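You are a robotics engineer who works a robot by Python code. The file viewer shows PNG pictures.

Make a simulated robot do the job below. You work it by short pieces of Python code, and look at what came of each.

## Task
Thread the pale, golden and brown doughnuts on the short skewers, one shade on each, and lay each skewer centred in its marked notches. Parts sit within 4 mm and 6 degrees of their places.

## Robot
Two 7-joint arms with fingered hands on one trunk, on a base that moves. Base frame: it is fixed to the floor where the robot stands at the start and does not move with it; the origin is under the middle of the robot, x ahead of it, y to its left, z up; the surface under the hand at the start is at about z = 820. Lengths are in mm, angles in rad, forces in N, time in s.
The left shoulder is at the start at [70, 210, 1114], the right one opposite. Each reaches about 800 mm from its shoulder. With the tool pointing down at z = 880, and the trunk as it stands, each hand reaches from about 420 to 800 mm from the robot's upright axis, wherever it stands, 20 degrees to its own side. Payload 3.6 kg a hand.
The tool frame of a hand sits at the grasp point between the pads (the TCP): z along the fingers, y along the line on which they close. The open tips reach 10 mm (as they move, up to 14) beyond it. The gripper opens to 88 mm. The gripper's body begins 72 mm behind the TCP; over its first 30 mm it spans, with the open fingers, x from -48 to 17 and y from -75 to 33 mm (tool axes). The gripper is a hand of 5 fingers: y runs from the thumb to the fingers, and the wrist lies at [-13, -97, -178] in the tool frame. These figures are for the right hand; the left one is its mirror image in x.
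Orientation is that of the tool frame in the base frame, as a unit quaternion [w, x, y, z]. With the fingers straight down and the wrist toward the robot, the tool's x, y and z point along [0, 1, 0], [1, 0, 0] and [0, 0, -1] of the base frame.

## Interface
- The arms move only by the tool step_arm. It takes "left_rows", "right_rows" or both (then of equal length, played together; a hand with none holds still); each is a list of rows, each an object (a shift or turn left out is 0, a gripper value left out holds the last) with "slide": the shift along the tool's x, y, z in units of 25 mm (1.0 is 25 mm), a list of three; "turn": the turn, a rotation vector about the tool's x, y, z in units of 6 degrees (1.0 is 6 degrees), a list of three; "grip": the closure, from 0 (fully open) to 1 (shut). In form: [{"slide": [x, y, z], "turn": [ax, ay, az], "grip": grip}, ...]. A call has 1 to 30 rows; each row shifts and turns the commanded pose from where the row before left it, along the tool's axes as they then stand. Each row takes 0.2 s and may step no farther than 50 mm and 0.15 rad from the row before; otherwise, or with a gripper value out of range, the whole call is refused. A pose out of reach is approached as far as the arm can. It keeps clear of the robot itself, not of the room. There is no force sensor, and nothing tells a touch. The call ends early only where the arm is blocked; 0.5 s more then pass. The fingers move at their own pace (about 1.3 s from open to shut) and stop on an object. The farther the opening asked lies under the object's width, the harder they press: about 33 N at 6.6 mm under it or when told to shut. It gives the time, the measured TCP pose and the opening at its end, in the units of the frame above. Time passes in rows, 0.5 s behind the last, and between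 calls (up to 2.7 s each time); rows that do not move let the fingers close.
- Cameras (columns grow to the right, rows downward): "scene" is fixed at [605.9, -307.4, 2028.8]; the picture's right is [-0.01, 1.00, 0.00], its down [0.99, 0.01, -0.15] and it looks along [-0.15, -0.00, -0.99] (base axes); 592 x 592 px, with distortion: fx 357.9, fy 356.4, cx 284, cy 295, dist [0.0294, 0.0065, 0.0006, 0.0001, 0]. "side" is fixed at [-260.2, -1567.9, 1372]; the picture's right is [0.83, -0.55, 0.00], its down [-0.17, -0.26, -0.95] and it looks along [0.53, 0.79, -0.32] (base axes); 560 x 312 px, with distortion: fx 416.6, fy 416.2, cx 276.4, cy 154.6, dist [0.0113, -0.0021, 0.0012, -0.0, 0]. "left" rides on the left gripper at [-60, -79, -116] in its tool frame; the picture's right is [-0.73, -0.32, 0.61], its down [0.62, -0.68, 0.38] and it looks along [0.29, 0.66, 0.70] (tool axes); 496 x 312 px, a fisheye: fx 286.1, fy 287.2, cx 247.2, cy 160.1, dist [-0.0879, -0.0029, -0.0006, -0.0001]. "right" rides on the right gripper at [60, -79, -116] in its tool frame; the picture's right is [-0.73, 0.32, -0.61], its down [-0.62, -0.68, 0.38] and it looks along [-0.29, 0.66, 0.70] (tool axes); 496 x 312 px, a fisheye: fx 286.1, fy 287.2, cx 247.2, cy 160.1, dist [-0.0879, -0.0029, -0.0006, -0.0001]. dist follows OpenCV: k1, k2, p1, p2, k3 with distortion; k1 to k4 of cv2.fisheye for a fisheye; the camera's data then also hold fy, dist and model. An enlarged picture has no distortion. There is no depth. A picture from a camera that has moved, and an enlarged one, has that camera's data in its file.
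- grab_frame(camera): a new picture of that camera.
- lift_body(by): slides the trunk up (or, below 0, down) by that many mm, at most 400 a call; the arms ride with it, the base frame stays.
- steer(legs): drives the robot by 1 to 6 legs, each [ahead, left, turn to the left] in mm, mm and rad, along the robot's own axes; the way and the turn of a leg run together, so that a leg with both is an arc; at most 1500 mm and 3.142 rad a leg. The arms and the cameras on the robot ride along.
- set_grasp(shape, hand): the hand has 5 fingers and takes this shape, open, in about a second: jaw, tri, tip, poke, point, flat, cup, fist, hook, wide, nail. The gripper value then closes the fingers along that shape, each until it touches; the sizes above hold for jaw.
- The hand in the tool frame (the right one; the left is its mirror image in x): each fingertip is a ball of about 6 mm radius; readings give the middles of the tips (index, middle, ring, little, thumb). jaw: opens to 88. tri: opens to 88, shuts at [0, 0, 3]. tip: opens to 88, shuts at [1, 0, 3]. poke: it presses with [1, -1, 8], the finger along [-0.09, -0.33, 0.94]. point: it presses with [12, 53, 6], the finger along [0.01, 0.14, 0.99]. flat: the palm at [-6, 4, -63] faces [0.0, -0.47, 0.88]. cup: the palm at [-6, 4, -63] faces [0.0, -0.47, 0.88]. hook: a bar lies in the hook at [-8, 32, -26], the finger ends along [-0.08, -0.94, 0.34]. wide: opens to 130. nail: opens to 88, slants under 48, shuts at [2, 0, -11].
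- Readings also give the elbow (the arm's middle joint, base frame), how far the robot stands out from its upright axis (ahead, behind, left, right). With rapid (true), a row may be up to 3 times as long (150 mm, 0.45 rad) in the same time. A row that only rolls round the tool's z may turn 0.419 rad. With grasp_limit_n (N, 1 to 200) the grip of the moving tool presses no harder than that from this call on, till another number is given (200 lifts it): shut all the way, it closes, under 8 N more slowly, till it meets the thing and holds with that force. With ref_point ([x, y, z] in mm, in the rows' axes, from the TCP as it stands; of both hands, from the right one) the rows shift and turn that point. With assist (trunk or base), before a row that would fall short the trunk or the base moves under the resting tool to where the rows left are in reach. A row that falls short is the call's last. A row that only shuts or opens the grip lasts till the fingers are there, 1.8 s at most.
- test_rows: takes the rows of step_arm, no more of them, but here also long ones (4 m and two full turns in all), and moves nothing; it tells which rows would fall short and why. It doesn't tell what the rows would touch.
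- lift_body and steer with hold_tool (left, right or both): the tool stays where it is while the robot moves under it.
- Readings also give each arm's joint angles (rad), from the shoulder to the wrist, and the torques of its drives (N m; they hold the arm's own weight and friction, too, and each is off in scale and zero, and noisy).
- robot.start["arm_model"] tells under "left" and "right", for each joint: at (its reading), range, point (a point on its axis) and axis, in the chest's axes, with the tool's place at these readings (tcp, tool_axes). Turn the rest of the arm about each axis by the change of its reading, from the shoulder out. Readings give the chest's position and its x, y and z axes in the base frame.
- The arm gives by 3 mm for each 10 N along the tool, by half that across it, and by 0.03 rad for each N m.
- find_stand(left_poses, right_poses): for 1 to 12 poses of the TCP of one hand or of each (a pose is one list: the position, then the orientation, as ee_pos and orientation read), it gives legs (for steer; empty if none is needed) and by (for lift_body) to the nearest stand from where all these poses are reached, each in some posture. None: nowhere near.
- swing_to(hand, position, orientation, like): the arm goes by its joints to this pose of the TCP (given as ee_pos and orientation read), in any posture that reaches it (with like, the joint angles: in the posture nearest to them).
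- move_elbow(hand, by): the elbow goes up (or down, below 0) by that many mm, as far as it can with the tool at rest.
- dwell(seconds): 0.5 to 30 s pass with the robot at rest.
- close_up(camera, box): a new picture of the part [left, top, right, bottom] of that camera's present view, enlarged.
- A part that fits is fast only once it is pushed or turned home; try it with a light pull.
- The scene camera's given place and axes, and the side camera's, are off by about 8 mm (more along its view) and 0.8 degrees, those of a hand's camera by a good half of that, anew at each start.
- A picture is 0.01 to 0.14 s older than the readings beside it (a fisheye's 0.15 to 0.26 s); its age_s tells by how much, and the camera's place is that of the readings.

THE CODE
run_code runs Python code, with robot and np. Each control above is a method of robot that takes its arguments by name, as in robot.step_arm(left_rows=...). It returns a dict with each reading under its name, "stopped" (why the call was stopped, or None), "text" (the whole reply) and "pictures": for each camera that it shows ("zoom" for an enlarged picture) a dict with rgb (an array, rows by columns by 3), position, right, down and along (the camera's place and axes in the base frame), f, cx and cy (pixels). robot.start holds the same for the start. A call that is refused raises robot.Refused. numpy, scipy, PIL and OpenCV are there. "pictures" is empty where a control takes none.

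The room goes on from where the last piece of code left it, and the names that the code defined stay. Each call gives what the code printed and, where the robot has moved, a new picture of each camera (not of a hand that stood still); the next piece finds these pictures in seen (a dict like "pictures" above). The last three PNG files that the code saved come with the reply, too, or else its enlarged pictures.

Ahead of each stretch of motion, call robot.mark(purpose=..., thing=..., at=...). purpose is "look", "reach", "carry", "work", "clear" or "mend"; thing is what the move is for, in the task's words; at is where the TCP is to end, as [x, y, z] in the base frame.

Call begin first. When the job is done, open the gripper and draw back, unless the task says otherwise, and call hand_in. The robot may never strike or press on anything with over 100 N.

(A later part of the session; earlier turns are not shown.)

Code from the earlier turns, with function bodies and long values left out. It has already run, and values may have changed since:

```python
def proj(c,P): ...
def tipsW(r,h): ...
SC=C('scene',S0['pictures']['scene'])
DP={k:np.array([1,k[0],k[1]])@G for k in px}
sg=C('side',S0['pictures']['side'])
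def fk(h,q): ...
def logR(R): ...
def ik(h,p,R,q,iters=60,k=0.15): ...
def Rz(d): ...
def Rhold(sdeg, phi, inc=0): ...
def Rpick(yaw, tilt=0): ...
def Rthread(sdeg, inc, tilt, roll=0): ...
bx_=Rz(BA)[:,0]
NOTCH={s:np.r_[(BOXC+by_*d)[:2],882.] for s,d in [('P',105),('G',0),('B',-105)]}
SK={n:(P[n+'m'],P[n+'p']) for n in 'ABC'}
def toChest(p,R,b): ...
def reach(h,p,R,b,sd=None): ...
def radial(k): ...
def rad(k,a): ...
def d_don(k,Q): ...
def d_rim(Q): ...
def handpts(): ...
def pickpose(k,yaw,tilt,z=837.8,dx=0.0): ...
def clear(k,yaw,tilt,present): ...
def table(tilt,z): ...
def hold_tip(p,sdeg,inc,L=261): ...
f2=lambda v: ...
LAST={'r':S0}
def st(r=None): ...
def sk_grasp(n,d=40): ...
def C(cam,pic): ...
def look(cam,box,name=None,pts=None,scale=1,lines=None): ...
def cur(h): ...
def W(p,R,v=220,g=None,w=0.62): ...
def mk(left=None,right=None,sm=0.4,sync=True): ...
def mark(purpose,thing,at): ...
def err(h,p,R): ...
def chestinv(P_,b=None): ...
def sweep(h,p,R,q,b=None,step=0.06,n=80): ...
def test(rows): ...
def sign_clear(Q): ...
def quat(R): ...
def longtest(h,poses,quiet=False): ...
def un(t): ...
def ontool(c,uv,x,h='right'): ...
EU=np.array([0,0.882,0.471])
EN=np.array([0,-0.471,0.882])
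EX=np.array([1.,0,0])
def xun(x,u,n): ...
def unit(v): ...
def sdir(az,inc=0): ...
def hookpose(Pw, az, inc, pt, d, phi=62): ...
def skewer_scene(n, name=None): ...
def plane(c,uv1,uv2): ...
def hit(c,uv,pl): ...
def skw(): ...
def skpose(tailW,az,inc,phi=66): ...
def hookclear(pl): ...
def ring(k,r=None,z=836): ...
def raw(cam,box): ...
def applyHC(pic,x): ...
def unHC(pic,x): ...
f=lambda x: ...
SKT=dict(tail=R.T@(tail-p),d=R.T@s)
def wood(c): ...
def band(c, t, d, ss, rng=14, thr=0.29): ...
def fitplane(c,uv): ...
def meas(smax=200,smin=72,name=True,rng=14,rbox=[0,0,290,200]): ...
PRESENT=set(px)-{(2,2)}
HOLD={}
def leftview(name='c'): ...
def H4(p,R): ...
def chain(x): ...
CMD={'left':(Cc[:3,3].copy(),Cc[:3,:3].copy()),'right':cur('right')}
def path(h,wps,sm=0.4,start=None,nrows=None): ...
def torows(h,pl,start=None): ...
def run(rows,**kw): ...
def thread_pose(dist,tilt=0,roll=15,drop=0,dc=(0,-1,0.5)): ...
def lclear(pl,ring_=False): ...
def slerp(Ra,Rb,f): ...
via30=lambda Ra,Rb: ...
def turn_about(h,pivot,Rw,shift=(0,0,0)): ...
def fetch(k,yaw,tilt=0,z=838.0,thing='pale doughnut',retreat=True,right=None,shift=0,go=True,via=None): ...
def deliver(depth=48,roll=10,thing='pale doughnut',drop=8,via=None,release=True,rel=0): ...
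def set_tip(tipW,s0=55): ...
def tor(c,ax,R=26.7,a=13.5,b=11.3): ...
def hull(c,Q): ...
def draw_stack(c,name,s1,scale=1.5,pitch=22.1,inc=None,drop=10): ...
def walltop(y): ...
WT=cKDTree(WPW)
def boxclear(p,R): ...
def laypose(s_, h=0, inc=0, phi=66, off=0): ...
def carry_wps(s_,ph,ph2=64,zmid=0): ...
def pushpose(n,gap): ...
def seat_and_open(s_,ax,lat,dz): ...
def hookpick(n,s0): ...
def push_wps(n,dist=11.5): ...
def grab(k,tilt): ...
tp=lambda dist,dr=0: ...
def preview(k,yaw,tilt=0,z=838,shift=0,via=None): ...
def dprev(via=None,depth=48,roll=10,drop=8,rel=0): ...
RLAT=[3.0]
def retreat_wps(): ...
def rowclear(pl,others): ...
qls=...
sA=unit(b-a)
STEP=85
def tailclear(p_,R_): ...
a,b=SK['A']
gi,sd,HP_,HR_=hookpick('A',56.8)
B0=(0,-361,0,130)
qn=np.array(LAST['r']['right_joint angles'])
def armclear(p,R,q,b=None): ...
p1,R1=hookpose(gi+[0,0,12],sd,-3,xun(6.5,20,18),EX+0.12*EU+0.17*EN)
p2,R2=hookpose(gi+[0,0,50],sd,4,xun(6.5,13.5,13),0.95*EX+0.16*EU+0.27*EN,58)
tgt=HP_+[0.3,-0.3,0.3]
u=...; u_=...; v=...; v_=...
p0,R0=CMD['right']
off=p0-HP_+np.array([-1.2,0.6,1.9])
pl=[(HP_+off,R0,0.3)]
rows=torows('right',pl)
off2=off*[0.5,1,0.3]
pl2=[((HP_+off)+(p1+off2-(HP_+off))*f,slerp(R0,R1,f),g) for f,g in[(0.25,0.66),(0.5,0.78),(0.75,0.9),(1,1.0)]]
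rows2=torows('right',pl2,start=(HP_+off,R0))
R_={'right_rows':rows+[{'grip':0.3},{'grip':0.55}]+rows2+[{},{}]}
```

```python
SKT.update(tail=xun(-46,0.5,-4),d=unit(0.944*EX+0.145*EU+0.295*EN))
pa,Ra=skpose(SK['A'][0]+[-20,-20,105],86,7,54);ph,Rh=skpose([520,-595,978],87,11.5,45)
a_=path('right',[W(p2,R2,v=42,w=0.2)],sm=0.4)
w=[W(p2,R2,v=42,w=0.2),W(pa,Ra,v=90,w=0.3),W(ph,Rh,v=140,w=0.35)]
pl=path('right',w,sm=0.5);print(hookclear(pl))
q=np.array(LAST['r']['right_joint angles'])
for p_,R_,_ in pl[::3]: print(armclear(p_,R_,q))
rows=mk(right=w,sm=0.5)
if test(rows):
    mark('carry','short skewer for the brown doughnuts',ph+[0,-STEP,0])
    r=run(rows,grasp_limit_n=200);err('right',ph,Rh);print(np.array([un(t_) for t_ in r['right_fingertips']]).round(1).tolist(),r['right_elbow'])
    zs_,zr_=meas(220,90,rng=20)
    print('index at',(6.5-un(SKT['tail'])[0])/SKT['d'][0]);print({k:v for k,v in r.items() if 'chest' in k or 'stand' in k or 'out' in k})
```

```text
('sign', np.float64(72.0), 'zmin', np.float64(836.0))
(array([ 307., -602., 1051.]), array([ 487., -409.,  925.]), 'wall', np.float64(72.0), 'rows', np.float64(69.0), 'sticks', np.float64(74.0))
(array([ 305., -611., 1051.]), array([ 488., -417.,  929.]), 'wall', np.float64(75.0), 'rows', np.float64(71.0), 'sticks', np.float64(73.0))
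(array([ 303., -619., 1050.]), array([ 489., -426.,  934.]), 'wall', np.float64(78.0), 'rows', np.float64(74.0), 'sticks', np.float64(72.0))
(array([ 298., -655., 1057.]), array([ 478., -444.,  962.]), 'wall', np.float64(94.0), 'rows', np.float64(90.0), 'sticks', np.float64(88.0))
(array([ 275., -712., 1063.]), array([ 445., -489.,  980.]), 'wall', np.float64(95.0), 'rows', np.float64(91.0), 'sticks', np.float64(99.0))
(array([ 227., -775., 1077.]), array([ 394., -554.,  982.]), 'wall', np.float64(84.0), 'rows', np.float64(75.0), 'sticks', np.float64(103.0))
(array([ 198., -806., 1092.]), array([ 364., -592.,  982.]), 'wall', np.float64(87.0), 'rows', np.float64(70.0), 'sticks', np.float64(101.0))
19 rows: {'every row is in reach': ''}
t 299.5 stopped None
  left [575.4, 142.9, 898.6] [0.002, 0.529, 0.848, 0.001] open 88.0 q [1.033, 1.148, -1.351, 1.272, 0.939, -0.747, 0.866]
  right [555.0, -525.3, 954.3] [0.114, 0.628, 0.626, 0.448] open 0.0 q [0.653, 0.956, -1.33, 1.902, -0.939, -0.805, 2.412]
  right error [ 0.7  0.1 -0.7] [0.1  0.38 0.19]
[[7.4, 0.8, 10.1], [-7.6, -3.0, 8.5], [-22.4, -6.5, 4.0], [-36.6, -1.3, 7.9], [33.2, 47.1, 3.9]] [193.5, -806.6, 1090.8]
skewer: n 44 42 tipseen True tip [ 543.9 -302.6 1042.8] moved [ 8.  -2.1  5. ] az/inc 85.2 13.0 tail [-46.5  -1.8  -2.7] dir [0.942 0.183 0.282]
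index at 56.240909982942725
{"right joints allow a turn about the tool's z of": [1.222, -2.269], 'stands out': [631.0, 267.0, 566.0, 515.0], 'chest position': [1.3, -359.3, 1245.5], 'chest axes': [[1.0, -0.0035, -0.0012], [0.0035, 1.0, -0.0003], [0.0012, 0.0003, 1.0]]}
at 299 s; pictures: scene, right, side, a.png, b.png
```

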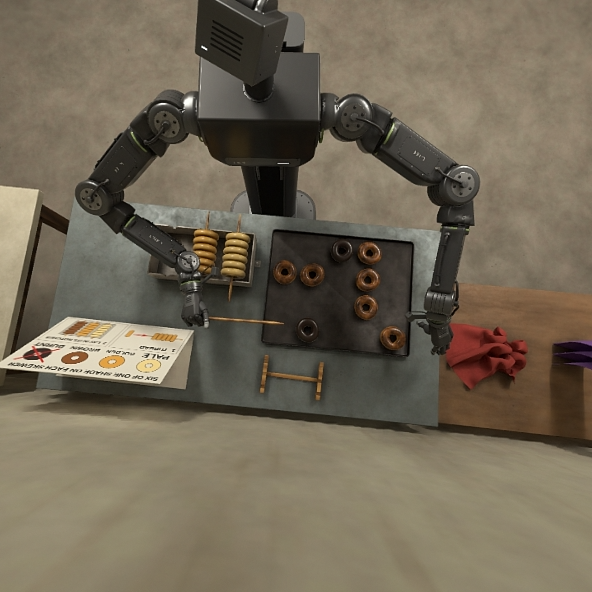

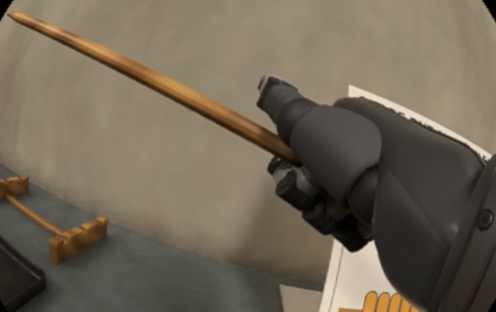

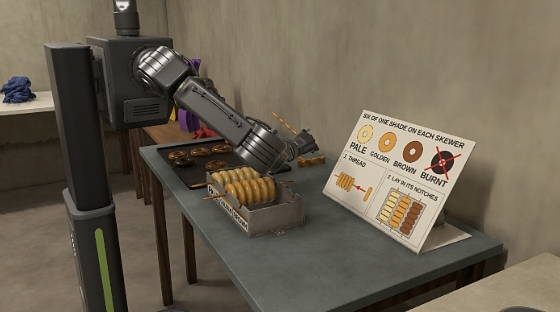

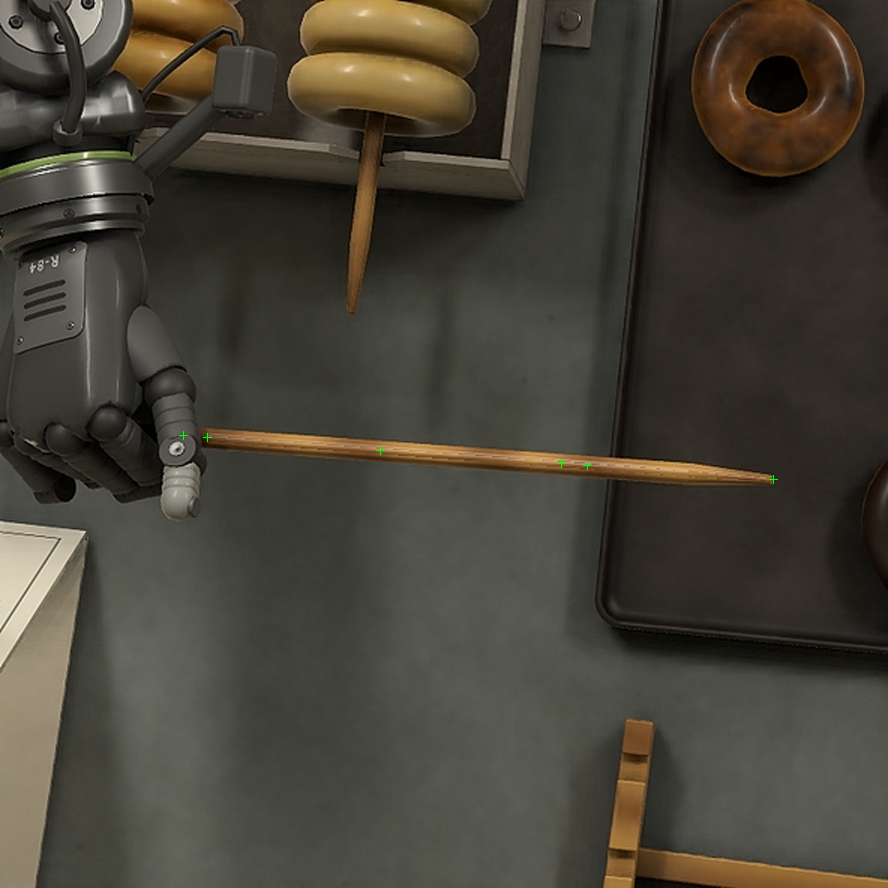

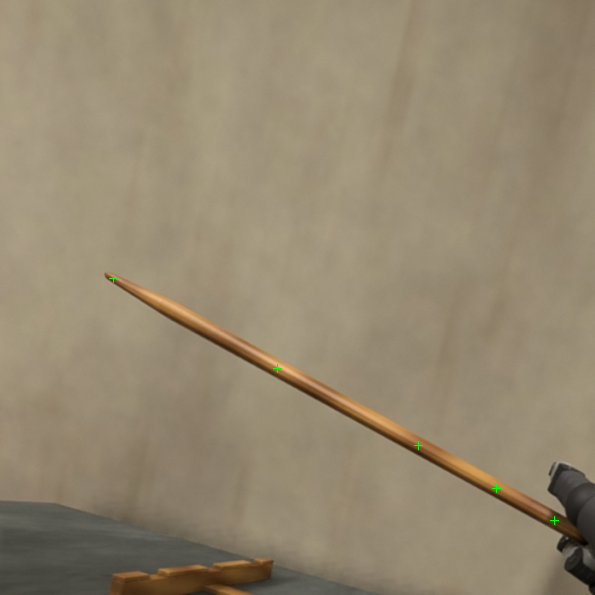

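```python
u_,v_=proj(sg,np.array([370,-590,930]));zb=look('side',[u_-40,v_-30,u_+40,v_+25],'c',None,2)
p,R=cur('right');print(p+R@[-13,-97,-178])
q=np.array(LAST['r']['right_joint angles']);pp,RR,pts,axs=fk('right',q);P_=chestinv(pts,B0);print(P_.round(),axs.round(2))
for j in(5,6):
    for L in(-45,45):
        c=P_[j]+L*axs[j];print(j,L,c.round(),'lowest rim z',round(c[2]-37*np.sqrt(1-axs[j][2]**2)))
```

```text
[ 365.477 -592.754  982.462]
[[  69. -503. 1244.]
 [  69. -571. 1244.]
 [ 101. -646. 1202.]
 [ 196. -805. 1090.]
 [ 261. -748. 1044.]
 [ 364. -591.  983.]
 [ 417. -579.  981.]] [[ 0.   -1.    0.  ]
 [-0.79 -0.   -0.61]
 [ 0.35 -0.82 -0.46]
 [ 0.65 -0.14  0.75]
 [ 0.52  0.8  -0.31]
 [-0.06  0.4   0.92]
 [ 0.97  0.22 -0.03]]
5 -45 [ 366. -609.  941.] lowest rim z 927
5 45 [ 361. -573. 1024.] lowest rim z 1009
6 -45 [ 373. -589.  982.] lowest rim z 945
6 45 [ 461. -569.  979.] lowest rim z 942
at 299 s; pictures: c.png
```

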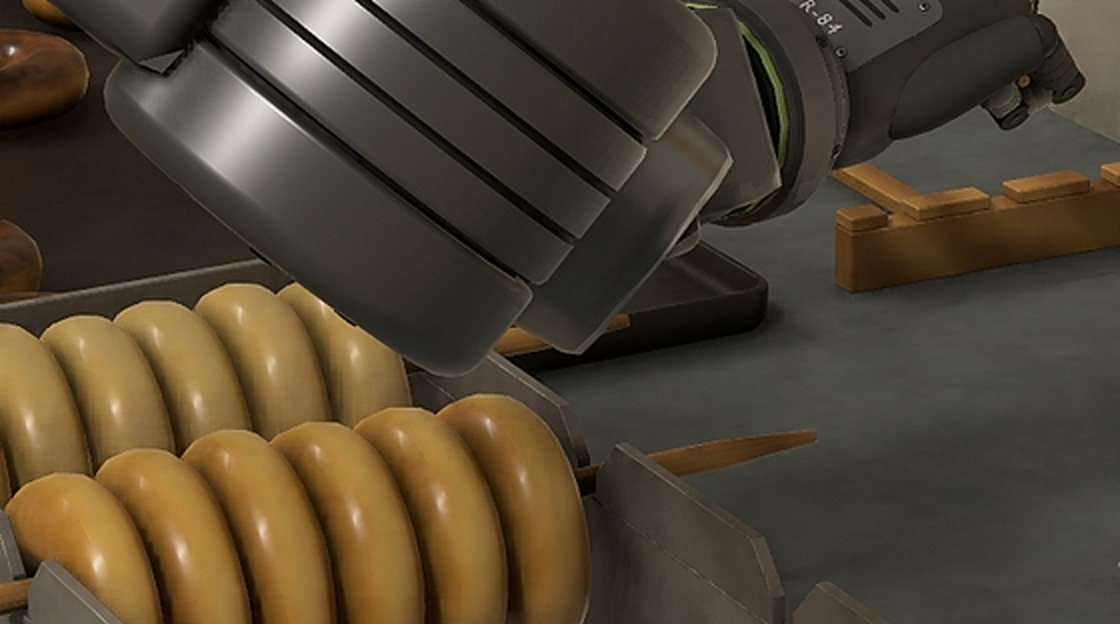

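```python
before={h:cur(h) for h in('left','right')};r0=LAST['r']
mark('carry','short skewer for the brown doughnuts',cur('right')[0]+[0,-STEP,0])
r=robot.steer(legs=[[0,-STEP,0]]);LAST['r']=r;st();print({k:v for k,v in r.items() if 'chest' in k})
for h in('left','right'):
    pm,Rm=cur(h);dR=Rm@before[h][1].T;print(h,(pm-before[h][0]).round(1),np.degrees(logR(dR)).round(2))
    CMD[h]=(pm+dR@(CMD[h][0]-before[h][0]),dR@CMD[h][1])
c=r['chest position'];B0=(c[0]-1.3,c[1],0,130)
zs_,zr_=meas(220,90,rng=20,name=False)
T=tipsW(r,'left');u_,v_=proj(SC,np.r_[DP[(3,4)],850]);look('scene',[u_-30,v_-30,u_+30,v_+30],'a',np.r_[T,[np.r_[DP[(3,4)],836]]],1.5)
PTS=np.array([NOTCH[c_]+bx_*s_ for s_ in(-150.5,150.5) for c_ in 'PG'])
u_,v_=proj(SC,NOTCH['G']);zs=look('scene',[u_-55,v_-55,u_+55,v_+55],'b',PTS,1.5)
a_=np.linspace(0,2*np.pi,40);ringW=np.c_[DP[(3,4)][0]+40*np.cos(a_),DP[(3,4)][1]+40*np.sin(a_),np.full(40,836)]
look('left',[150,100,400,312],'c',None,1.5,lines=[ringW])
```

```text
t 301.1 stopped None
  left [575.2, 58.5, 898.5] [0.002, 0.529, 0.848, 0.0] open 88.0 q [1.033, 1.148, -1.351, 1.272, 0.939, -0.747, 0.866]
  right [554.1, -610.3, 954.9] [0.117, 0.627, 0.625, 0.45] open 0.0 q [0.649, 0.955, -1.326, 1.897, -0.955, -0.806, 2.424]
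{'chest position': [1.2, -444.1, 1244.2], 'chest axes': [[1.0, -0.0037, -0.0012], [0.0037, 1.0, -0.0008], [0.0012, 0.0008, 1.0]]}
left [ -0.2 -84.4  -0.1] [-0.1   0.06 -0.  ]
right [ -0.9 -85.    0.6] [-0.03 -0.42 -0.13]
skewer: n 44 42 tipseen True tip [ 543.9 -388.  1043.6] moved [ 1.1 -0.4  0.4] az/inc 85.1 13.1 tail [-47.   -1.2  -2.3] dir [0.942 0.185 0.28 ]
at 301 s; pictures: scene, right, left, side, a.png, b.png, c.png
```

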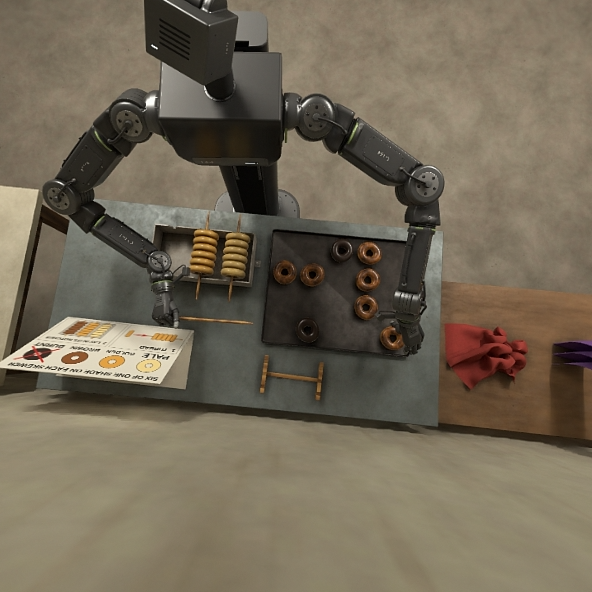

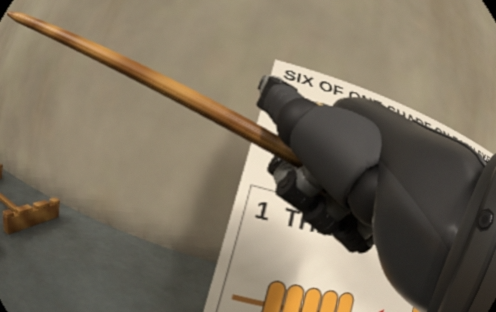

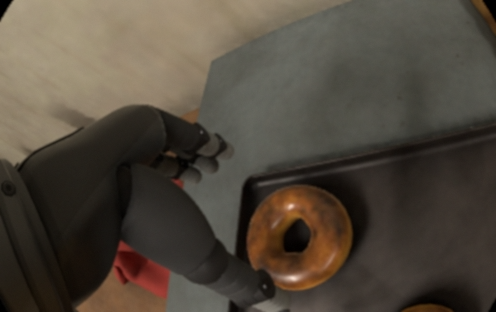

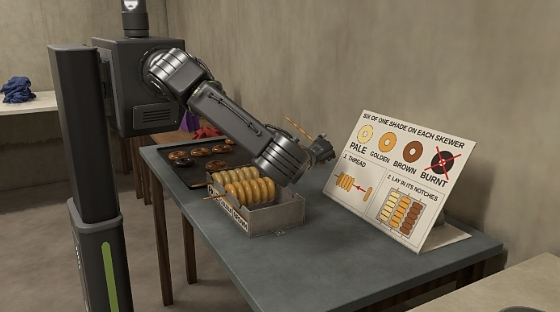

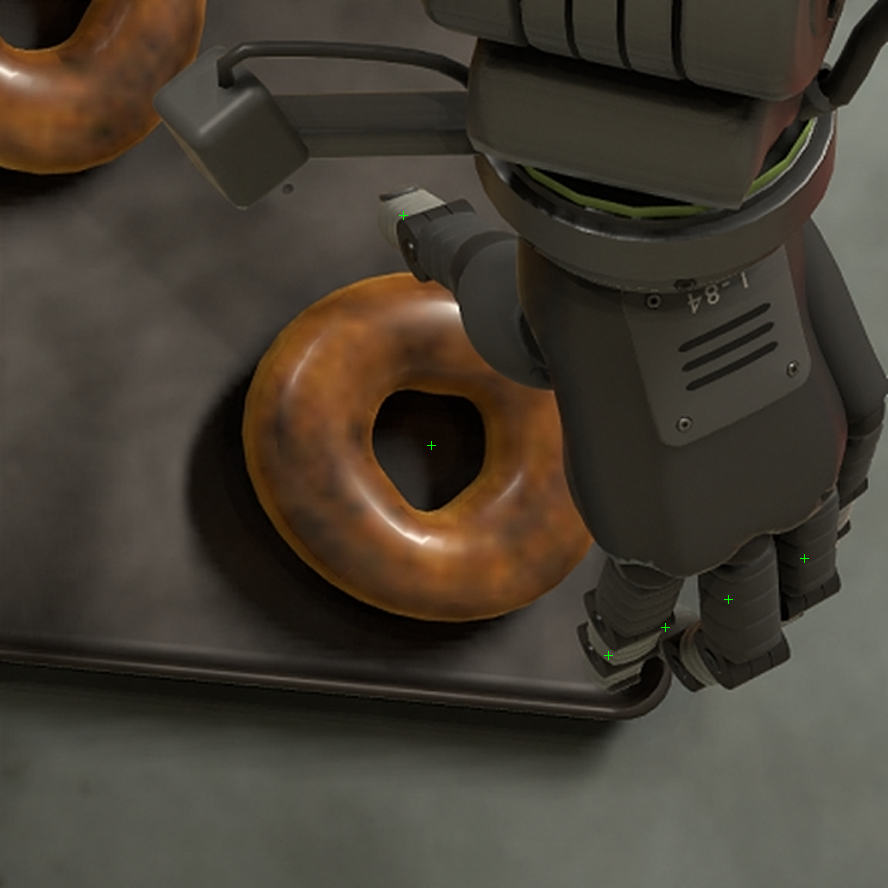

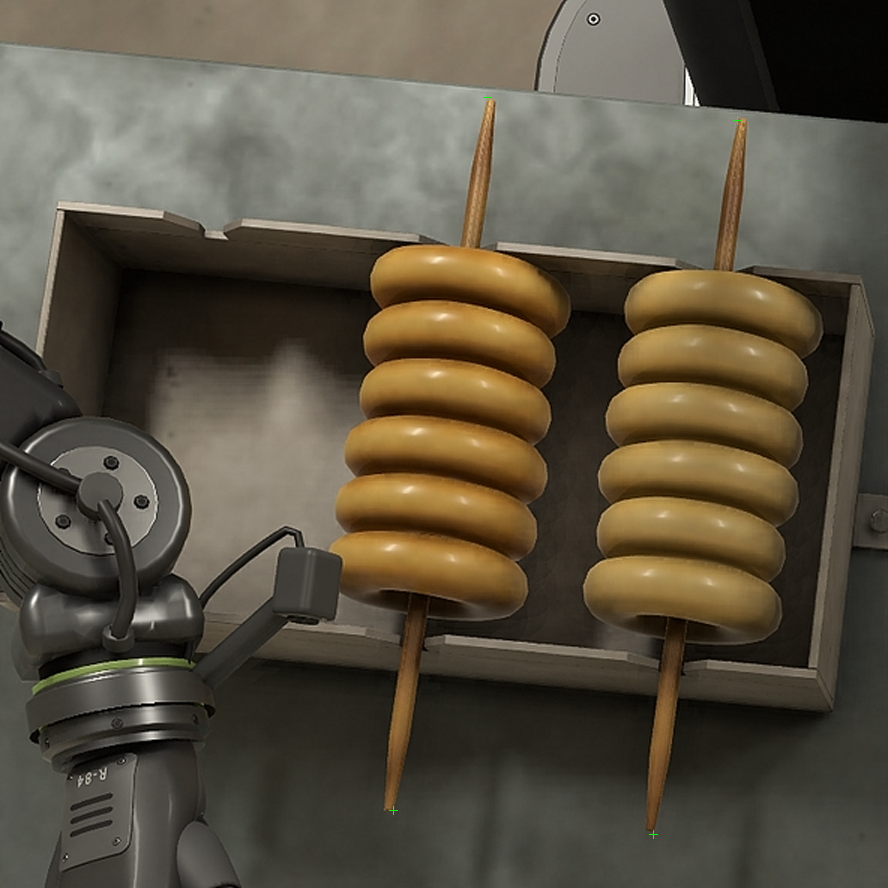

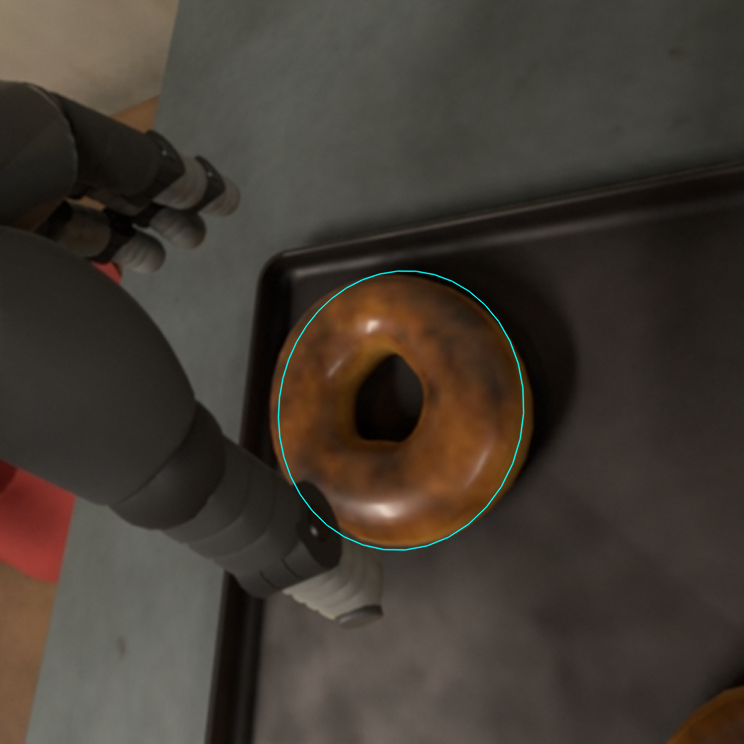

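```python
k=(3,4);pk,Rk=pickpose(k,26,0,839.2);pk=pk-0.8*Rz(26)[:,0]
e_=cur('left')[0]-CMD['left'][0];print(e_)
rows=mk(left=[W(pk+[0,0,20],Rk,v=120),W(pk,Rk,v=60)]);rows['left_rows']+=[{},{'grip':1.0},{}]
if test(rows):
    mark('reach','brown doughnut',pk)
    r=run(rows,grasp_limit_n=10);err('left',pk,Rk);print(' tips',r['left_fingertips'])
    p,R=cur('left');HOLD.update(k=k,tilt=0,dc=R.T@(np.r_[DP[k],836]-p),R=R,p=p);PRESENT.discard(k);print(' dc',HOLD['dc'])
    zs_,zr_=meas(220,90,rng=20);leftview()
```

```text
[-0.681 -0.306 -0.387]
9 rows: {'every row is in reach': ''}
t 304.8 stopped None
  left [573.7, 58.4, 838.0] [0.002, 0.529, 0.848, 0.001] open 69.3 q [0.937, 1.052, -1.358, 1.121, 0.899, -0.618, 0.885]
  right [553.9, -610.7, 955.0] [0.117, 0.627, 0.625, 0.45] open 0.0 q [0.649, 0.955, -1.326, 1.897, -0.955, -0.806, 2.423]
  left error [-1.7  0.6 -1.2] [-0.02 -0.26  0.09]
 tips [[-4.5, 41.8, 3.2], [9.1, 41.4, 3.1], [23.1, 34.6, 0.2], [35.9, 35.5, -11.3], [-0.2, -41.2, 2.8]]
 dc [-1.275  2.104  2.011]
skewer: n 44 42 tipseen True tip [ 543.7 -388.7 1043.6] moved [ 0.  -0.2 -0.1] az/inc 85.1 13.1 tail [-47.2  -1.1  -2.4] dir [0.942 0.185 0.28 ]
at 305 s; pictures: scene, left, side, a.png, b.png, c.png
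```

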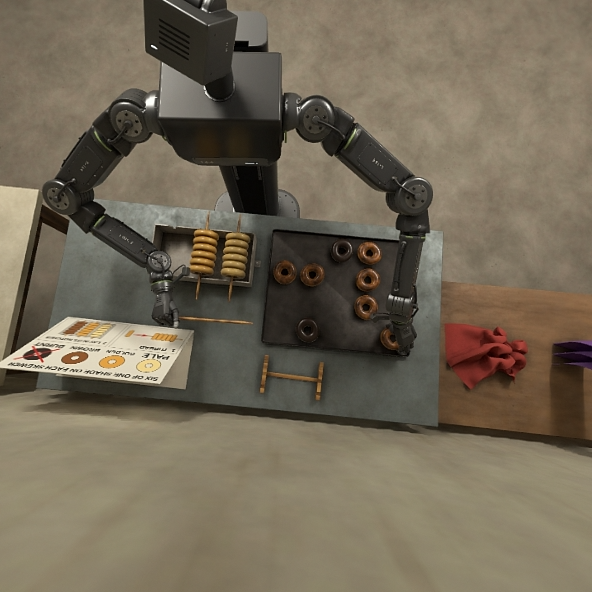

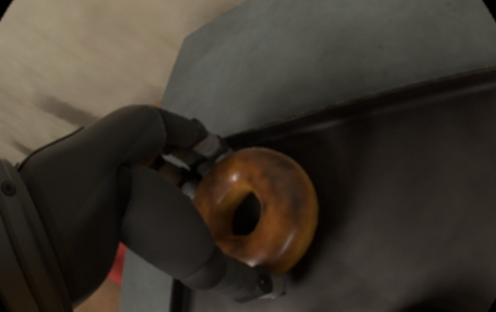

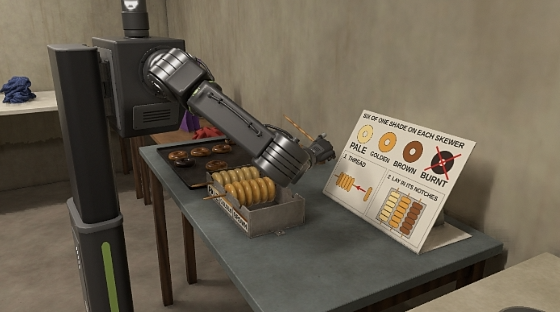

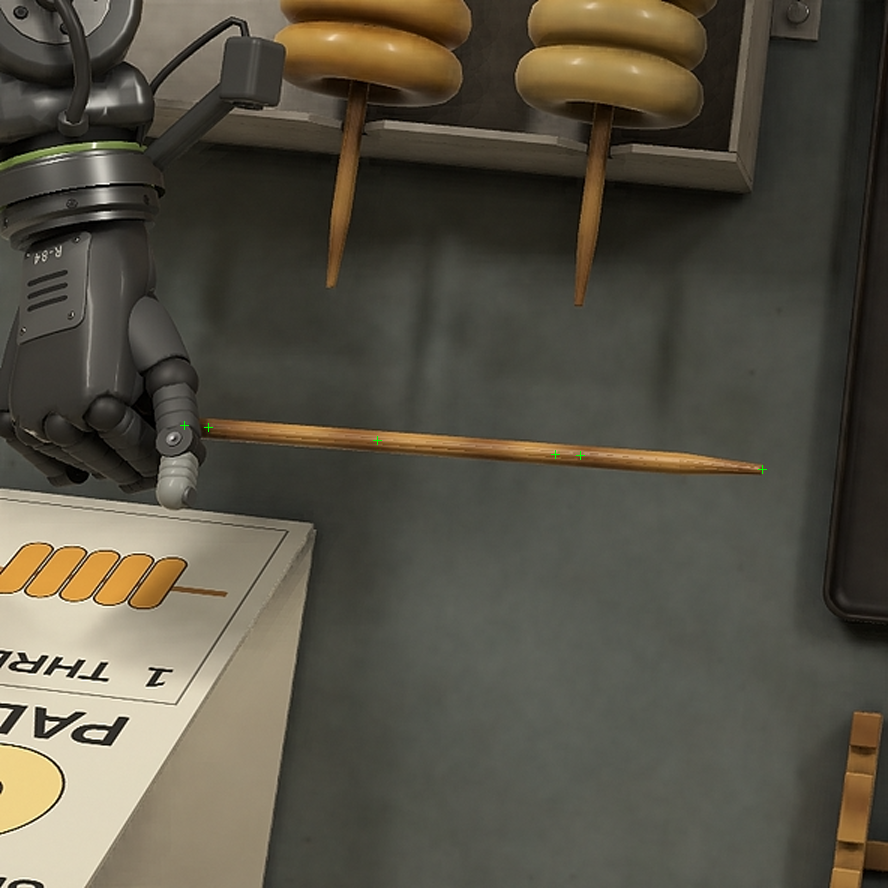

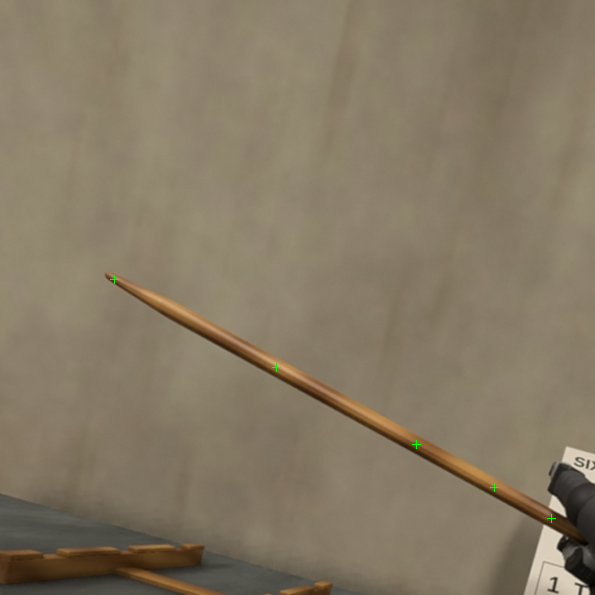

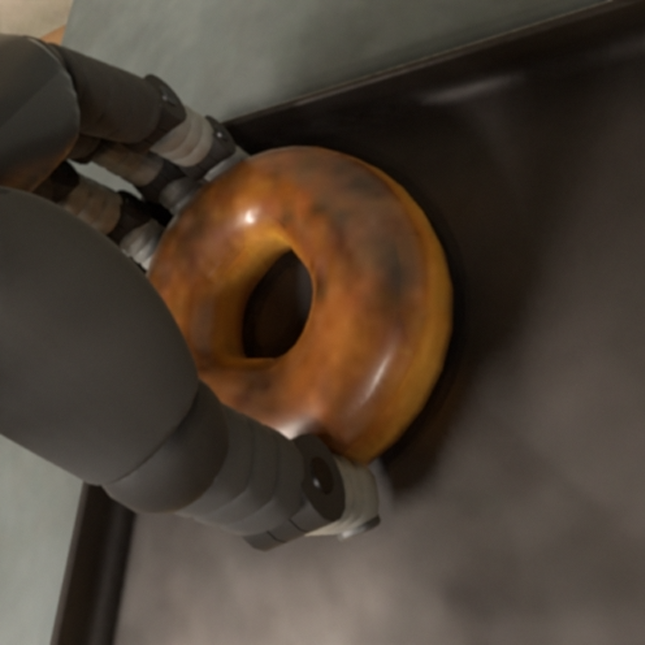

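```python
print(dprev())
r=deliver(depth=48,roll=10,thing='brown doughnut',drop=9)
if r:
    zs_,zr_=meas(200,90,rng=20);leftview()
    pres=set(PRESENT)
    for k,tl in[((0,3),0),((1,3),0),((2,3),0),((1,0),0),((1,1),15)]:
        out=[]
        for y in range(-94,20,6):
            c=clear(k,y,tl,pres);m=min(c[1:])
            if m>3: out.append((y,round(float(c[0]),1),round(float(m)),round(float(reach('left',*pickpose(k,y,tl),B0,qls)[0]),2)))
        print(k,out);pres.discard(k)
```

```text
77
skewer [356, 350, 337, 321, 307, 296, 264, 229, 195, 162, 131, 104, 84, 67, 50, 40, 24, 9, 0, 0, 0]
23 rows: {'every row is in reach': ''}
t 314.2 stopped None
  left [539.9, -430.9, 1023.5] [0.461, 0.622, 0.476, -0.417] open 80.5 q [0.667, 0.705, -0.99, 1.672, 2.278, -0.246, -0.08]
  right [554.3, -611.9, 955.4] [0.118, 0.627, 0.625, 0.45] open 0.0 q [0.649, 0.955, -1.328, 1.895, -0.956, -0.806, 2.424]
  left error [-1.9  1.2  0.1] [ 0.07 -0.44  0.1 ]
 right tips [[6.7, -0.5, 9.4], [-7.6, -3.0, 8.5], [-22.4, -6.5, 4.0], [-36.7, -3.1, 6.5], [33.2, 47.1, 3.9]]
skewer: n 37 35 tipseen True tip [ 542.1 -387.  1034.2] moved [-2.2  2.7 -9.5] az/inc 85.5 11.0 tail [-46.6  -0.9  -2.8] dir [0.936 0.166 0.309]
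(0, 3) [(-64, 3.5, 6, 0.3), (-58, 3.8, 4, 0.26)]
(1, 3) [(-94, 2.9, 31, 0.27), (-88, 2.5, 25, 0.34), (-82, 2.2, 19, 0.42), (-76, 2.0, 14, 0.5), (-70, 1.8, 9, 0.57), (-64, 1.6, 5, 0.61)]
(2, 3) [(-94, 4.6, 91, 0.09), (-88, 4.6, 91, 0.16), (-82, 4.6, 92, 0.24), (-76, 4.5, 93, 0.32), (-70, 4.4, 89, 0.4), (-64, 4.2, 87, 0.49), (-58, 4.0, 85, 0.58), (-52, 3.7, 83, 0.67), (-46, 3.4, 82, 0.73), (-40, 3.2, 82, 0.83), (-34, 2.9, 83, 0.92), (-28, 2.6, 84, 0.99), (-22, 2.4, 86, 0.96), (-16, 2.2, 87, 0.92), (-10, 2.0, 88, 0.88), (-4, 1.9, 90, 0.85), (2, 1.9, 90, 0.82), (8, 1.9, 90, 0.79), (14, 1.9, 91, 0.75)]
(1, 0) [(-58, 2.1, 4, 0.36), (-52, 2.1, 7, 0.34), (-46, 2.1, 10, 0.31), (-40, 2.1, 14, 0.29), (-34, 2.1, 18, 0.27), (-28, 2.1, 23, 0.25), (-22, 2.1, 27, 0.24), (-16, 2.1, 32, 0.23), (-10, 2.1, 36, 0.2), (-4, 2.1, 30, 0.1), (2, 2.1, 24, 0.01), (8, 2.1, 19, -0.13), (14, 2.1, 13, -0.06)]
(1, 1) [(-94, 3.1, 55, 0.37), (-88, 2.8, 51, 0.43), (-82, 2.5, 47, 0.5), (-76, 2.3, 43, 0.58), (-70, 2.1, 40, 0.66), (-64, 1.9, 38, 0.68), (-58, 1.9, 36, 0.64), (-52, 1.8, 36, 0.6), (-46, 1.9, 36, 0.56), (-40, 2.0, 37, 0.53), (-34, 2.1, 38, 0.49), (-28, 2.3, 40, 0.45), (-22, 2.5, 42, 0.41), (-16, 2.8, 45, 0.38), (-10, 3.1, 49, 0.35), (-4, 3.4, 53, 0.32), (2, 3.7, 58, 0.29), (8, 4.0, 63, 0.27), (14, 4.3, 68, 0.25)]
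at 315 s; pictures: scene, left, side, a.png, b.png, c.png
```

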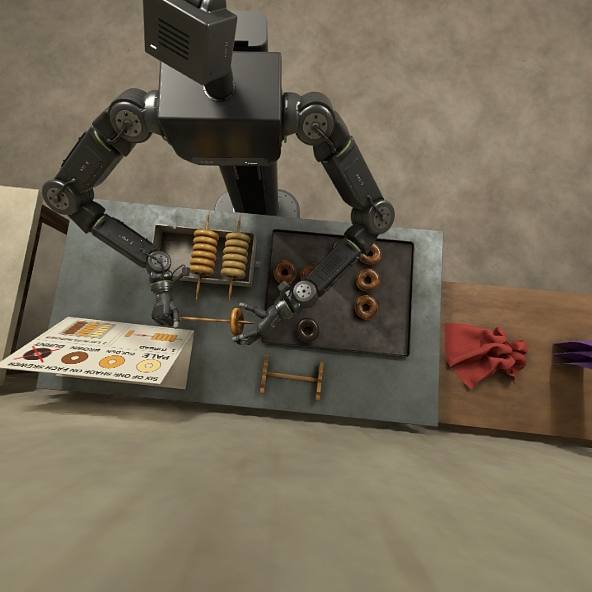

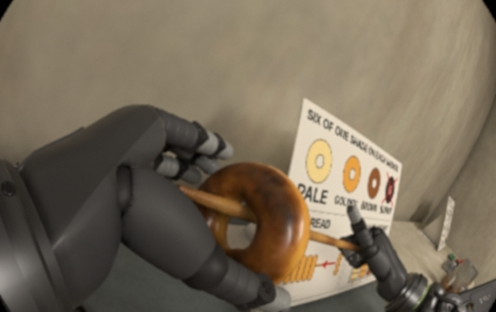

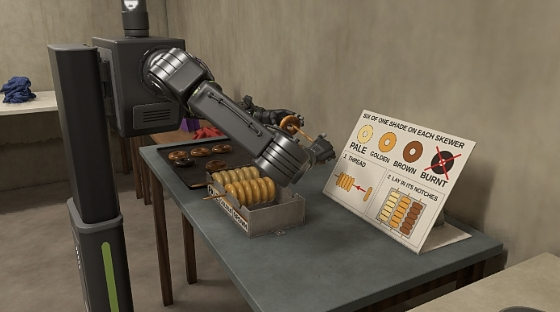

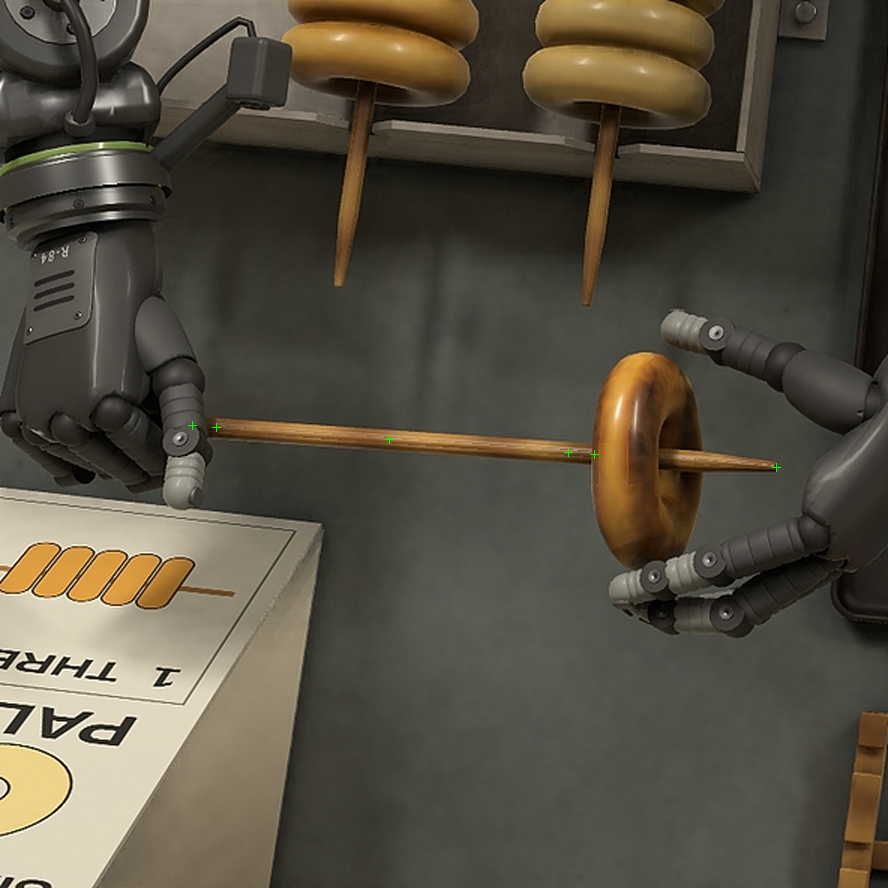

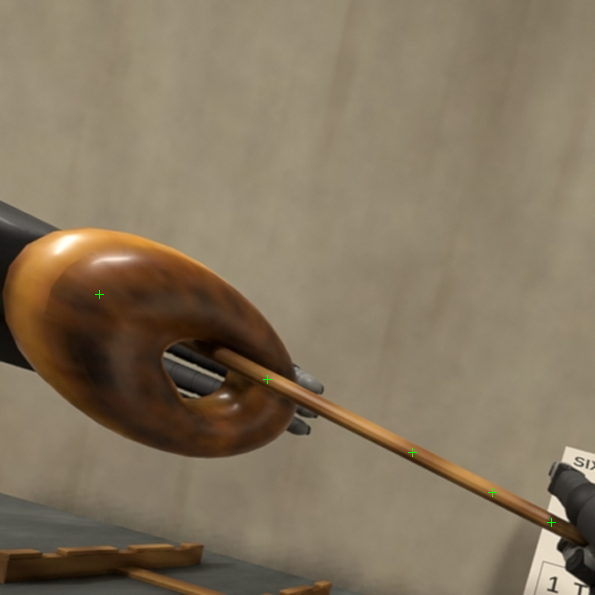

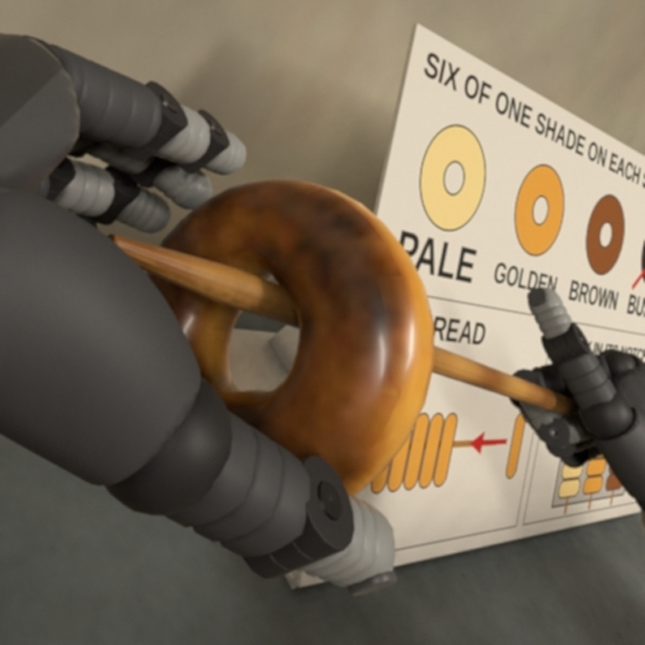

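```python
pres=set(PRESENT)
for k,tl in[((2,3),0),((1,3),0),((0,3),0)]:
    print(k,[(y,np.round(clear(k,y,tl,pres),1).tolist(),round(float(reach('left',*pickpose(k,y,tl),B0,qls)[0]),2)) for y in(-58,-52,-46,-40,-34)]);pres.discard(k)
RLAT[0]=2.0
r=fetch((2,3),-52,z=839,thing='brown doughnut')
if r: zs_,zr_=meas(200,90,rng=20);leftview()
```

```text
(2, 3) [(-58, [4.0, 30.6, 84.6], 0.58), (-52, [3.7, 25.5, 83.2], 0.67), (-46, [3.4, 20.4, 82.3], 0.73), (-40, [3.2, 15.6, 82.2], 0.83), (-34, [2.9, 11.1, 82.7], 0.92)]
(1, 3) [(-58, [1.6, 28.6, 100.6], 0.59), (-52, [1.6, 23.5, 104.0], 0.58), (-46, [1.6, 18.5, 102.8], 0.59), (-40, [1.7, 13.8, 99.6], 0.63), (-34, [1.9, 9.5, 96.9], 0.73)]
(0, 3) [(-58, [3.8, 10.1, 16.9], 0.26), (-52, [4.0, 14.7, 13.0], 0.25), (-46, [4.3, 19.6, 9.4], 0.49), (-40, [4.5, 24.7, 6.2], 0.65), (-34, [4.6, 29.9, 3.4], 0.61)]
clearance own/others/rim [ 3.7 25.5 83.2] skewer [1, 6, 35, 61, 71, 90, 115, 142, 172, 202, 234, 266, 296, 323, 340, 347, 351, 352]
21 rows: {'every row is in reach': ''}
t 322.5 stopped None
  left [472.6, -28.0, 838.6] [-0.001, 0.945, 0.326, 0.001] open 67.5 q [0.494, 1.173, -0.843, 1.3, 1.951, -0.852, -1.225]
  right [554.5, -611.4, 955.4] [0.118, 0.627, 0.625, 0.449] open 0.0 q [0.649, 0.953, -1.328, 1.894, -0.956, -0.806, 2.424]
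  left error [-1.2 -0.6 -0.4] [ 0.15 -0.07  0.07]
 tips [[-4.5, 41.4, 3.0], [9.2, 44.7, 2.1], [23.2, 37.1, -0.3], [36.3, 36.7, -11.4], [0.1, -38.7, 2.5]]
 right tips [[6.7, -0.5, 9.4], [-7.6, -3.0, 8.5], [-22.4, -6.5, 4.0], [-36.7, -3.1, 6.5], [33.2, 47.1, 3.9]]
 dc [1.333 0.272 2.603]
skewer: n 37 35 tipseen True tip [ 542.1 -386.4 1034.2] moved [-0.3 -0.   0.2] az/inc 85.6 11.0 tail [-46.6  -1.   -2.7] dir [0.937 0.166 0.308]
at 323 s; pictures: scene, left, side, a.png, b.png, c.png
```

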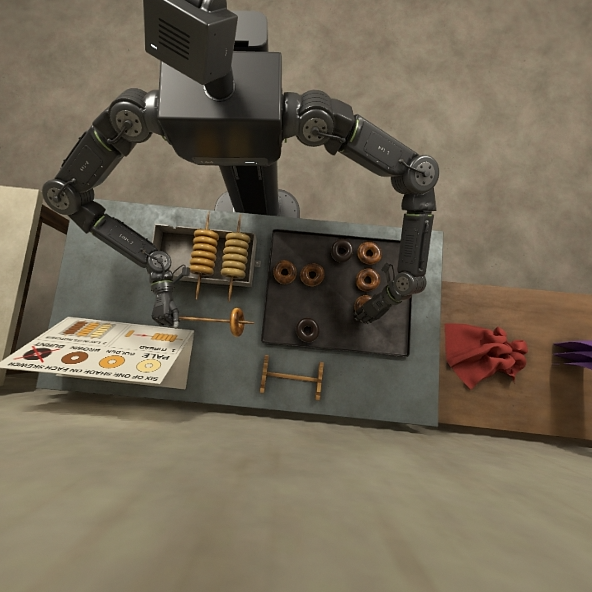

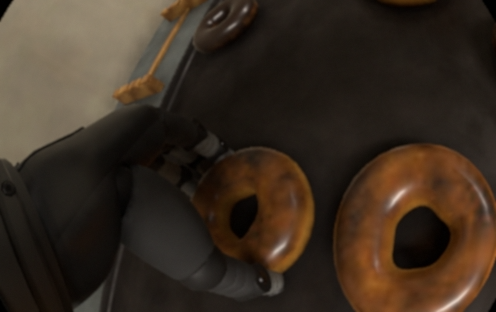

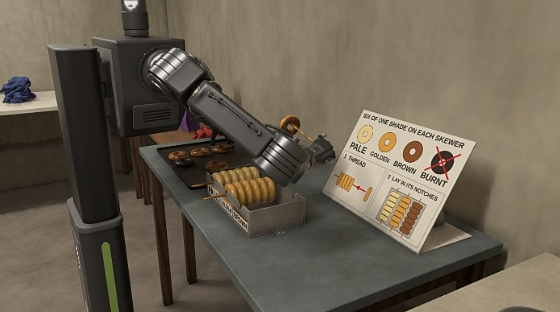

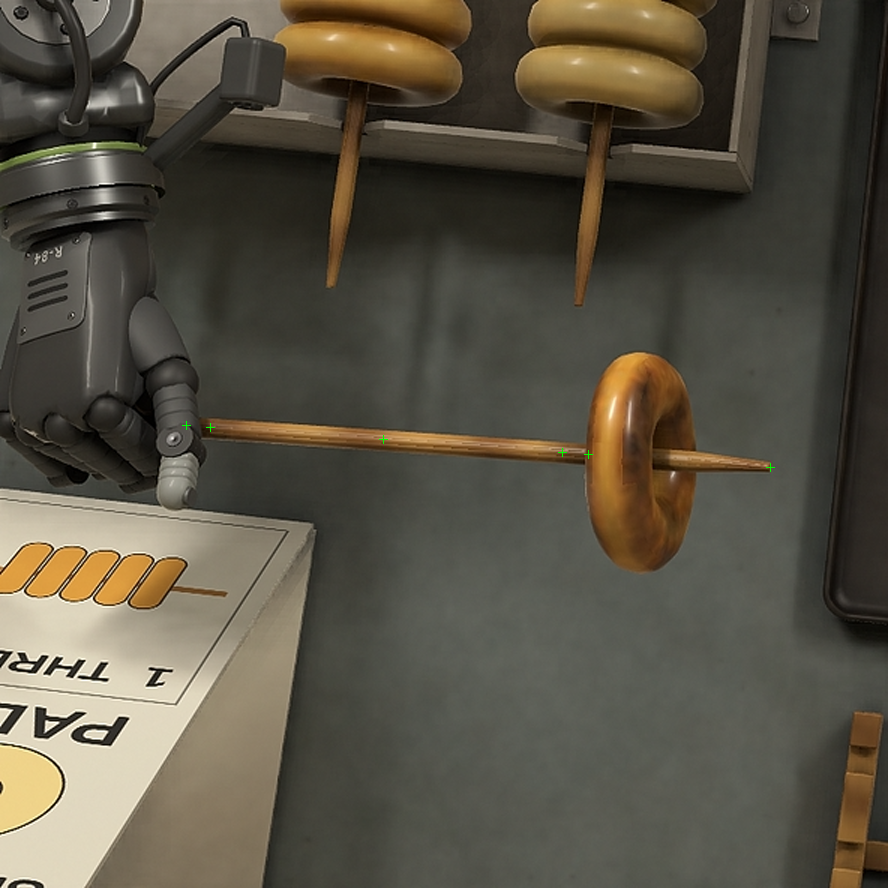

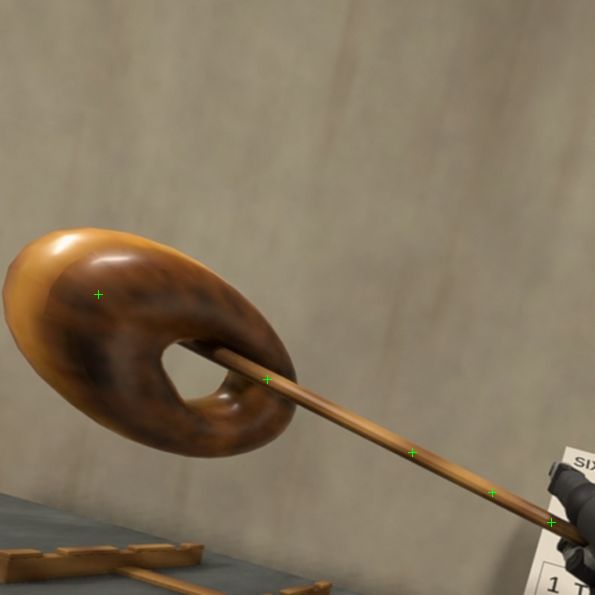

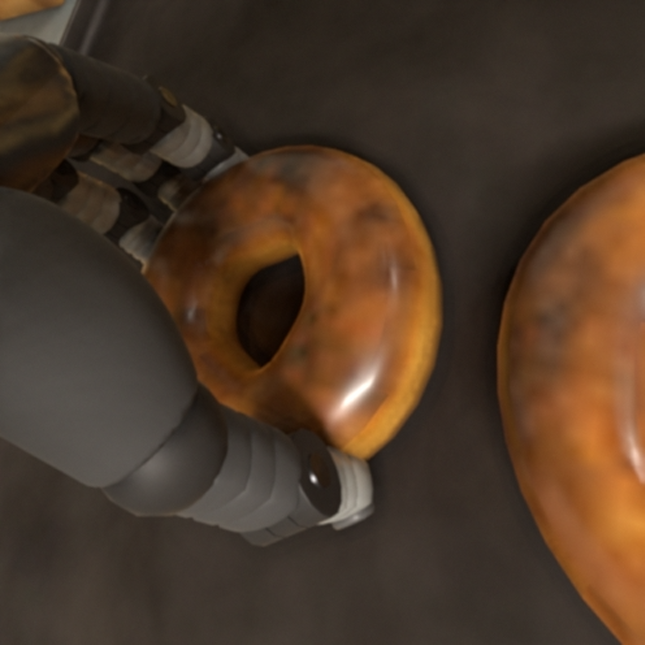

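```python
print(dprev())
r=deliver(depth=48,roll=10,thing='brown doughnut',drop=8)
if r: zs_,zr_=meas(178,90,rng=20);leftview()
```

```text
77
skewer [349, 341, 322, 296, 271, 243, 216, 187, 160, 134, 112, 94, 81, 68, 51, 41, 25, 9, 0, 0, 0]
23 rows: {'every row is in reach': ''}
t 332.0 stopped None
  left [538.5, -430.1, 1018.6] [0.471, 0.61, 0.471, -0.428] open 81.9 q [0.597, 0.674, -0.915, 1.658, 2.292, -0.278, -0.12]
  right [554.4, -611.9, 955.3] [0.119, 0.627, 0.625, 0.449] open 0.0 q [0.649, 0.955, -1.328, 1.897, -0.955, -0.806, 2.421]
  left error [-1.  -0.1  0. ] [-0.08 -0.06 -0.13]
 right tips [[7.2, -0.6, 9.1], [-7.6, -3.0, 8.5], [-22.4, -6.5, 4.0], [-36.7, -3.1, 6.5], [33.2, 47.1, 3.9]]
skewer: n 30 28 tipseen True tip [ 541.  -386.1 1030.1] moved [-1.2  0.8 -3.6] az/inc 85.8 10.2 tail [-46.6  -0.7  -3. ] dir [0.935 0.157 0.319]
at 333 s; pictures: scene, left, side, a.png, b.png, c.png
```

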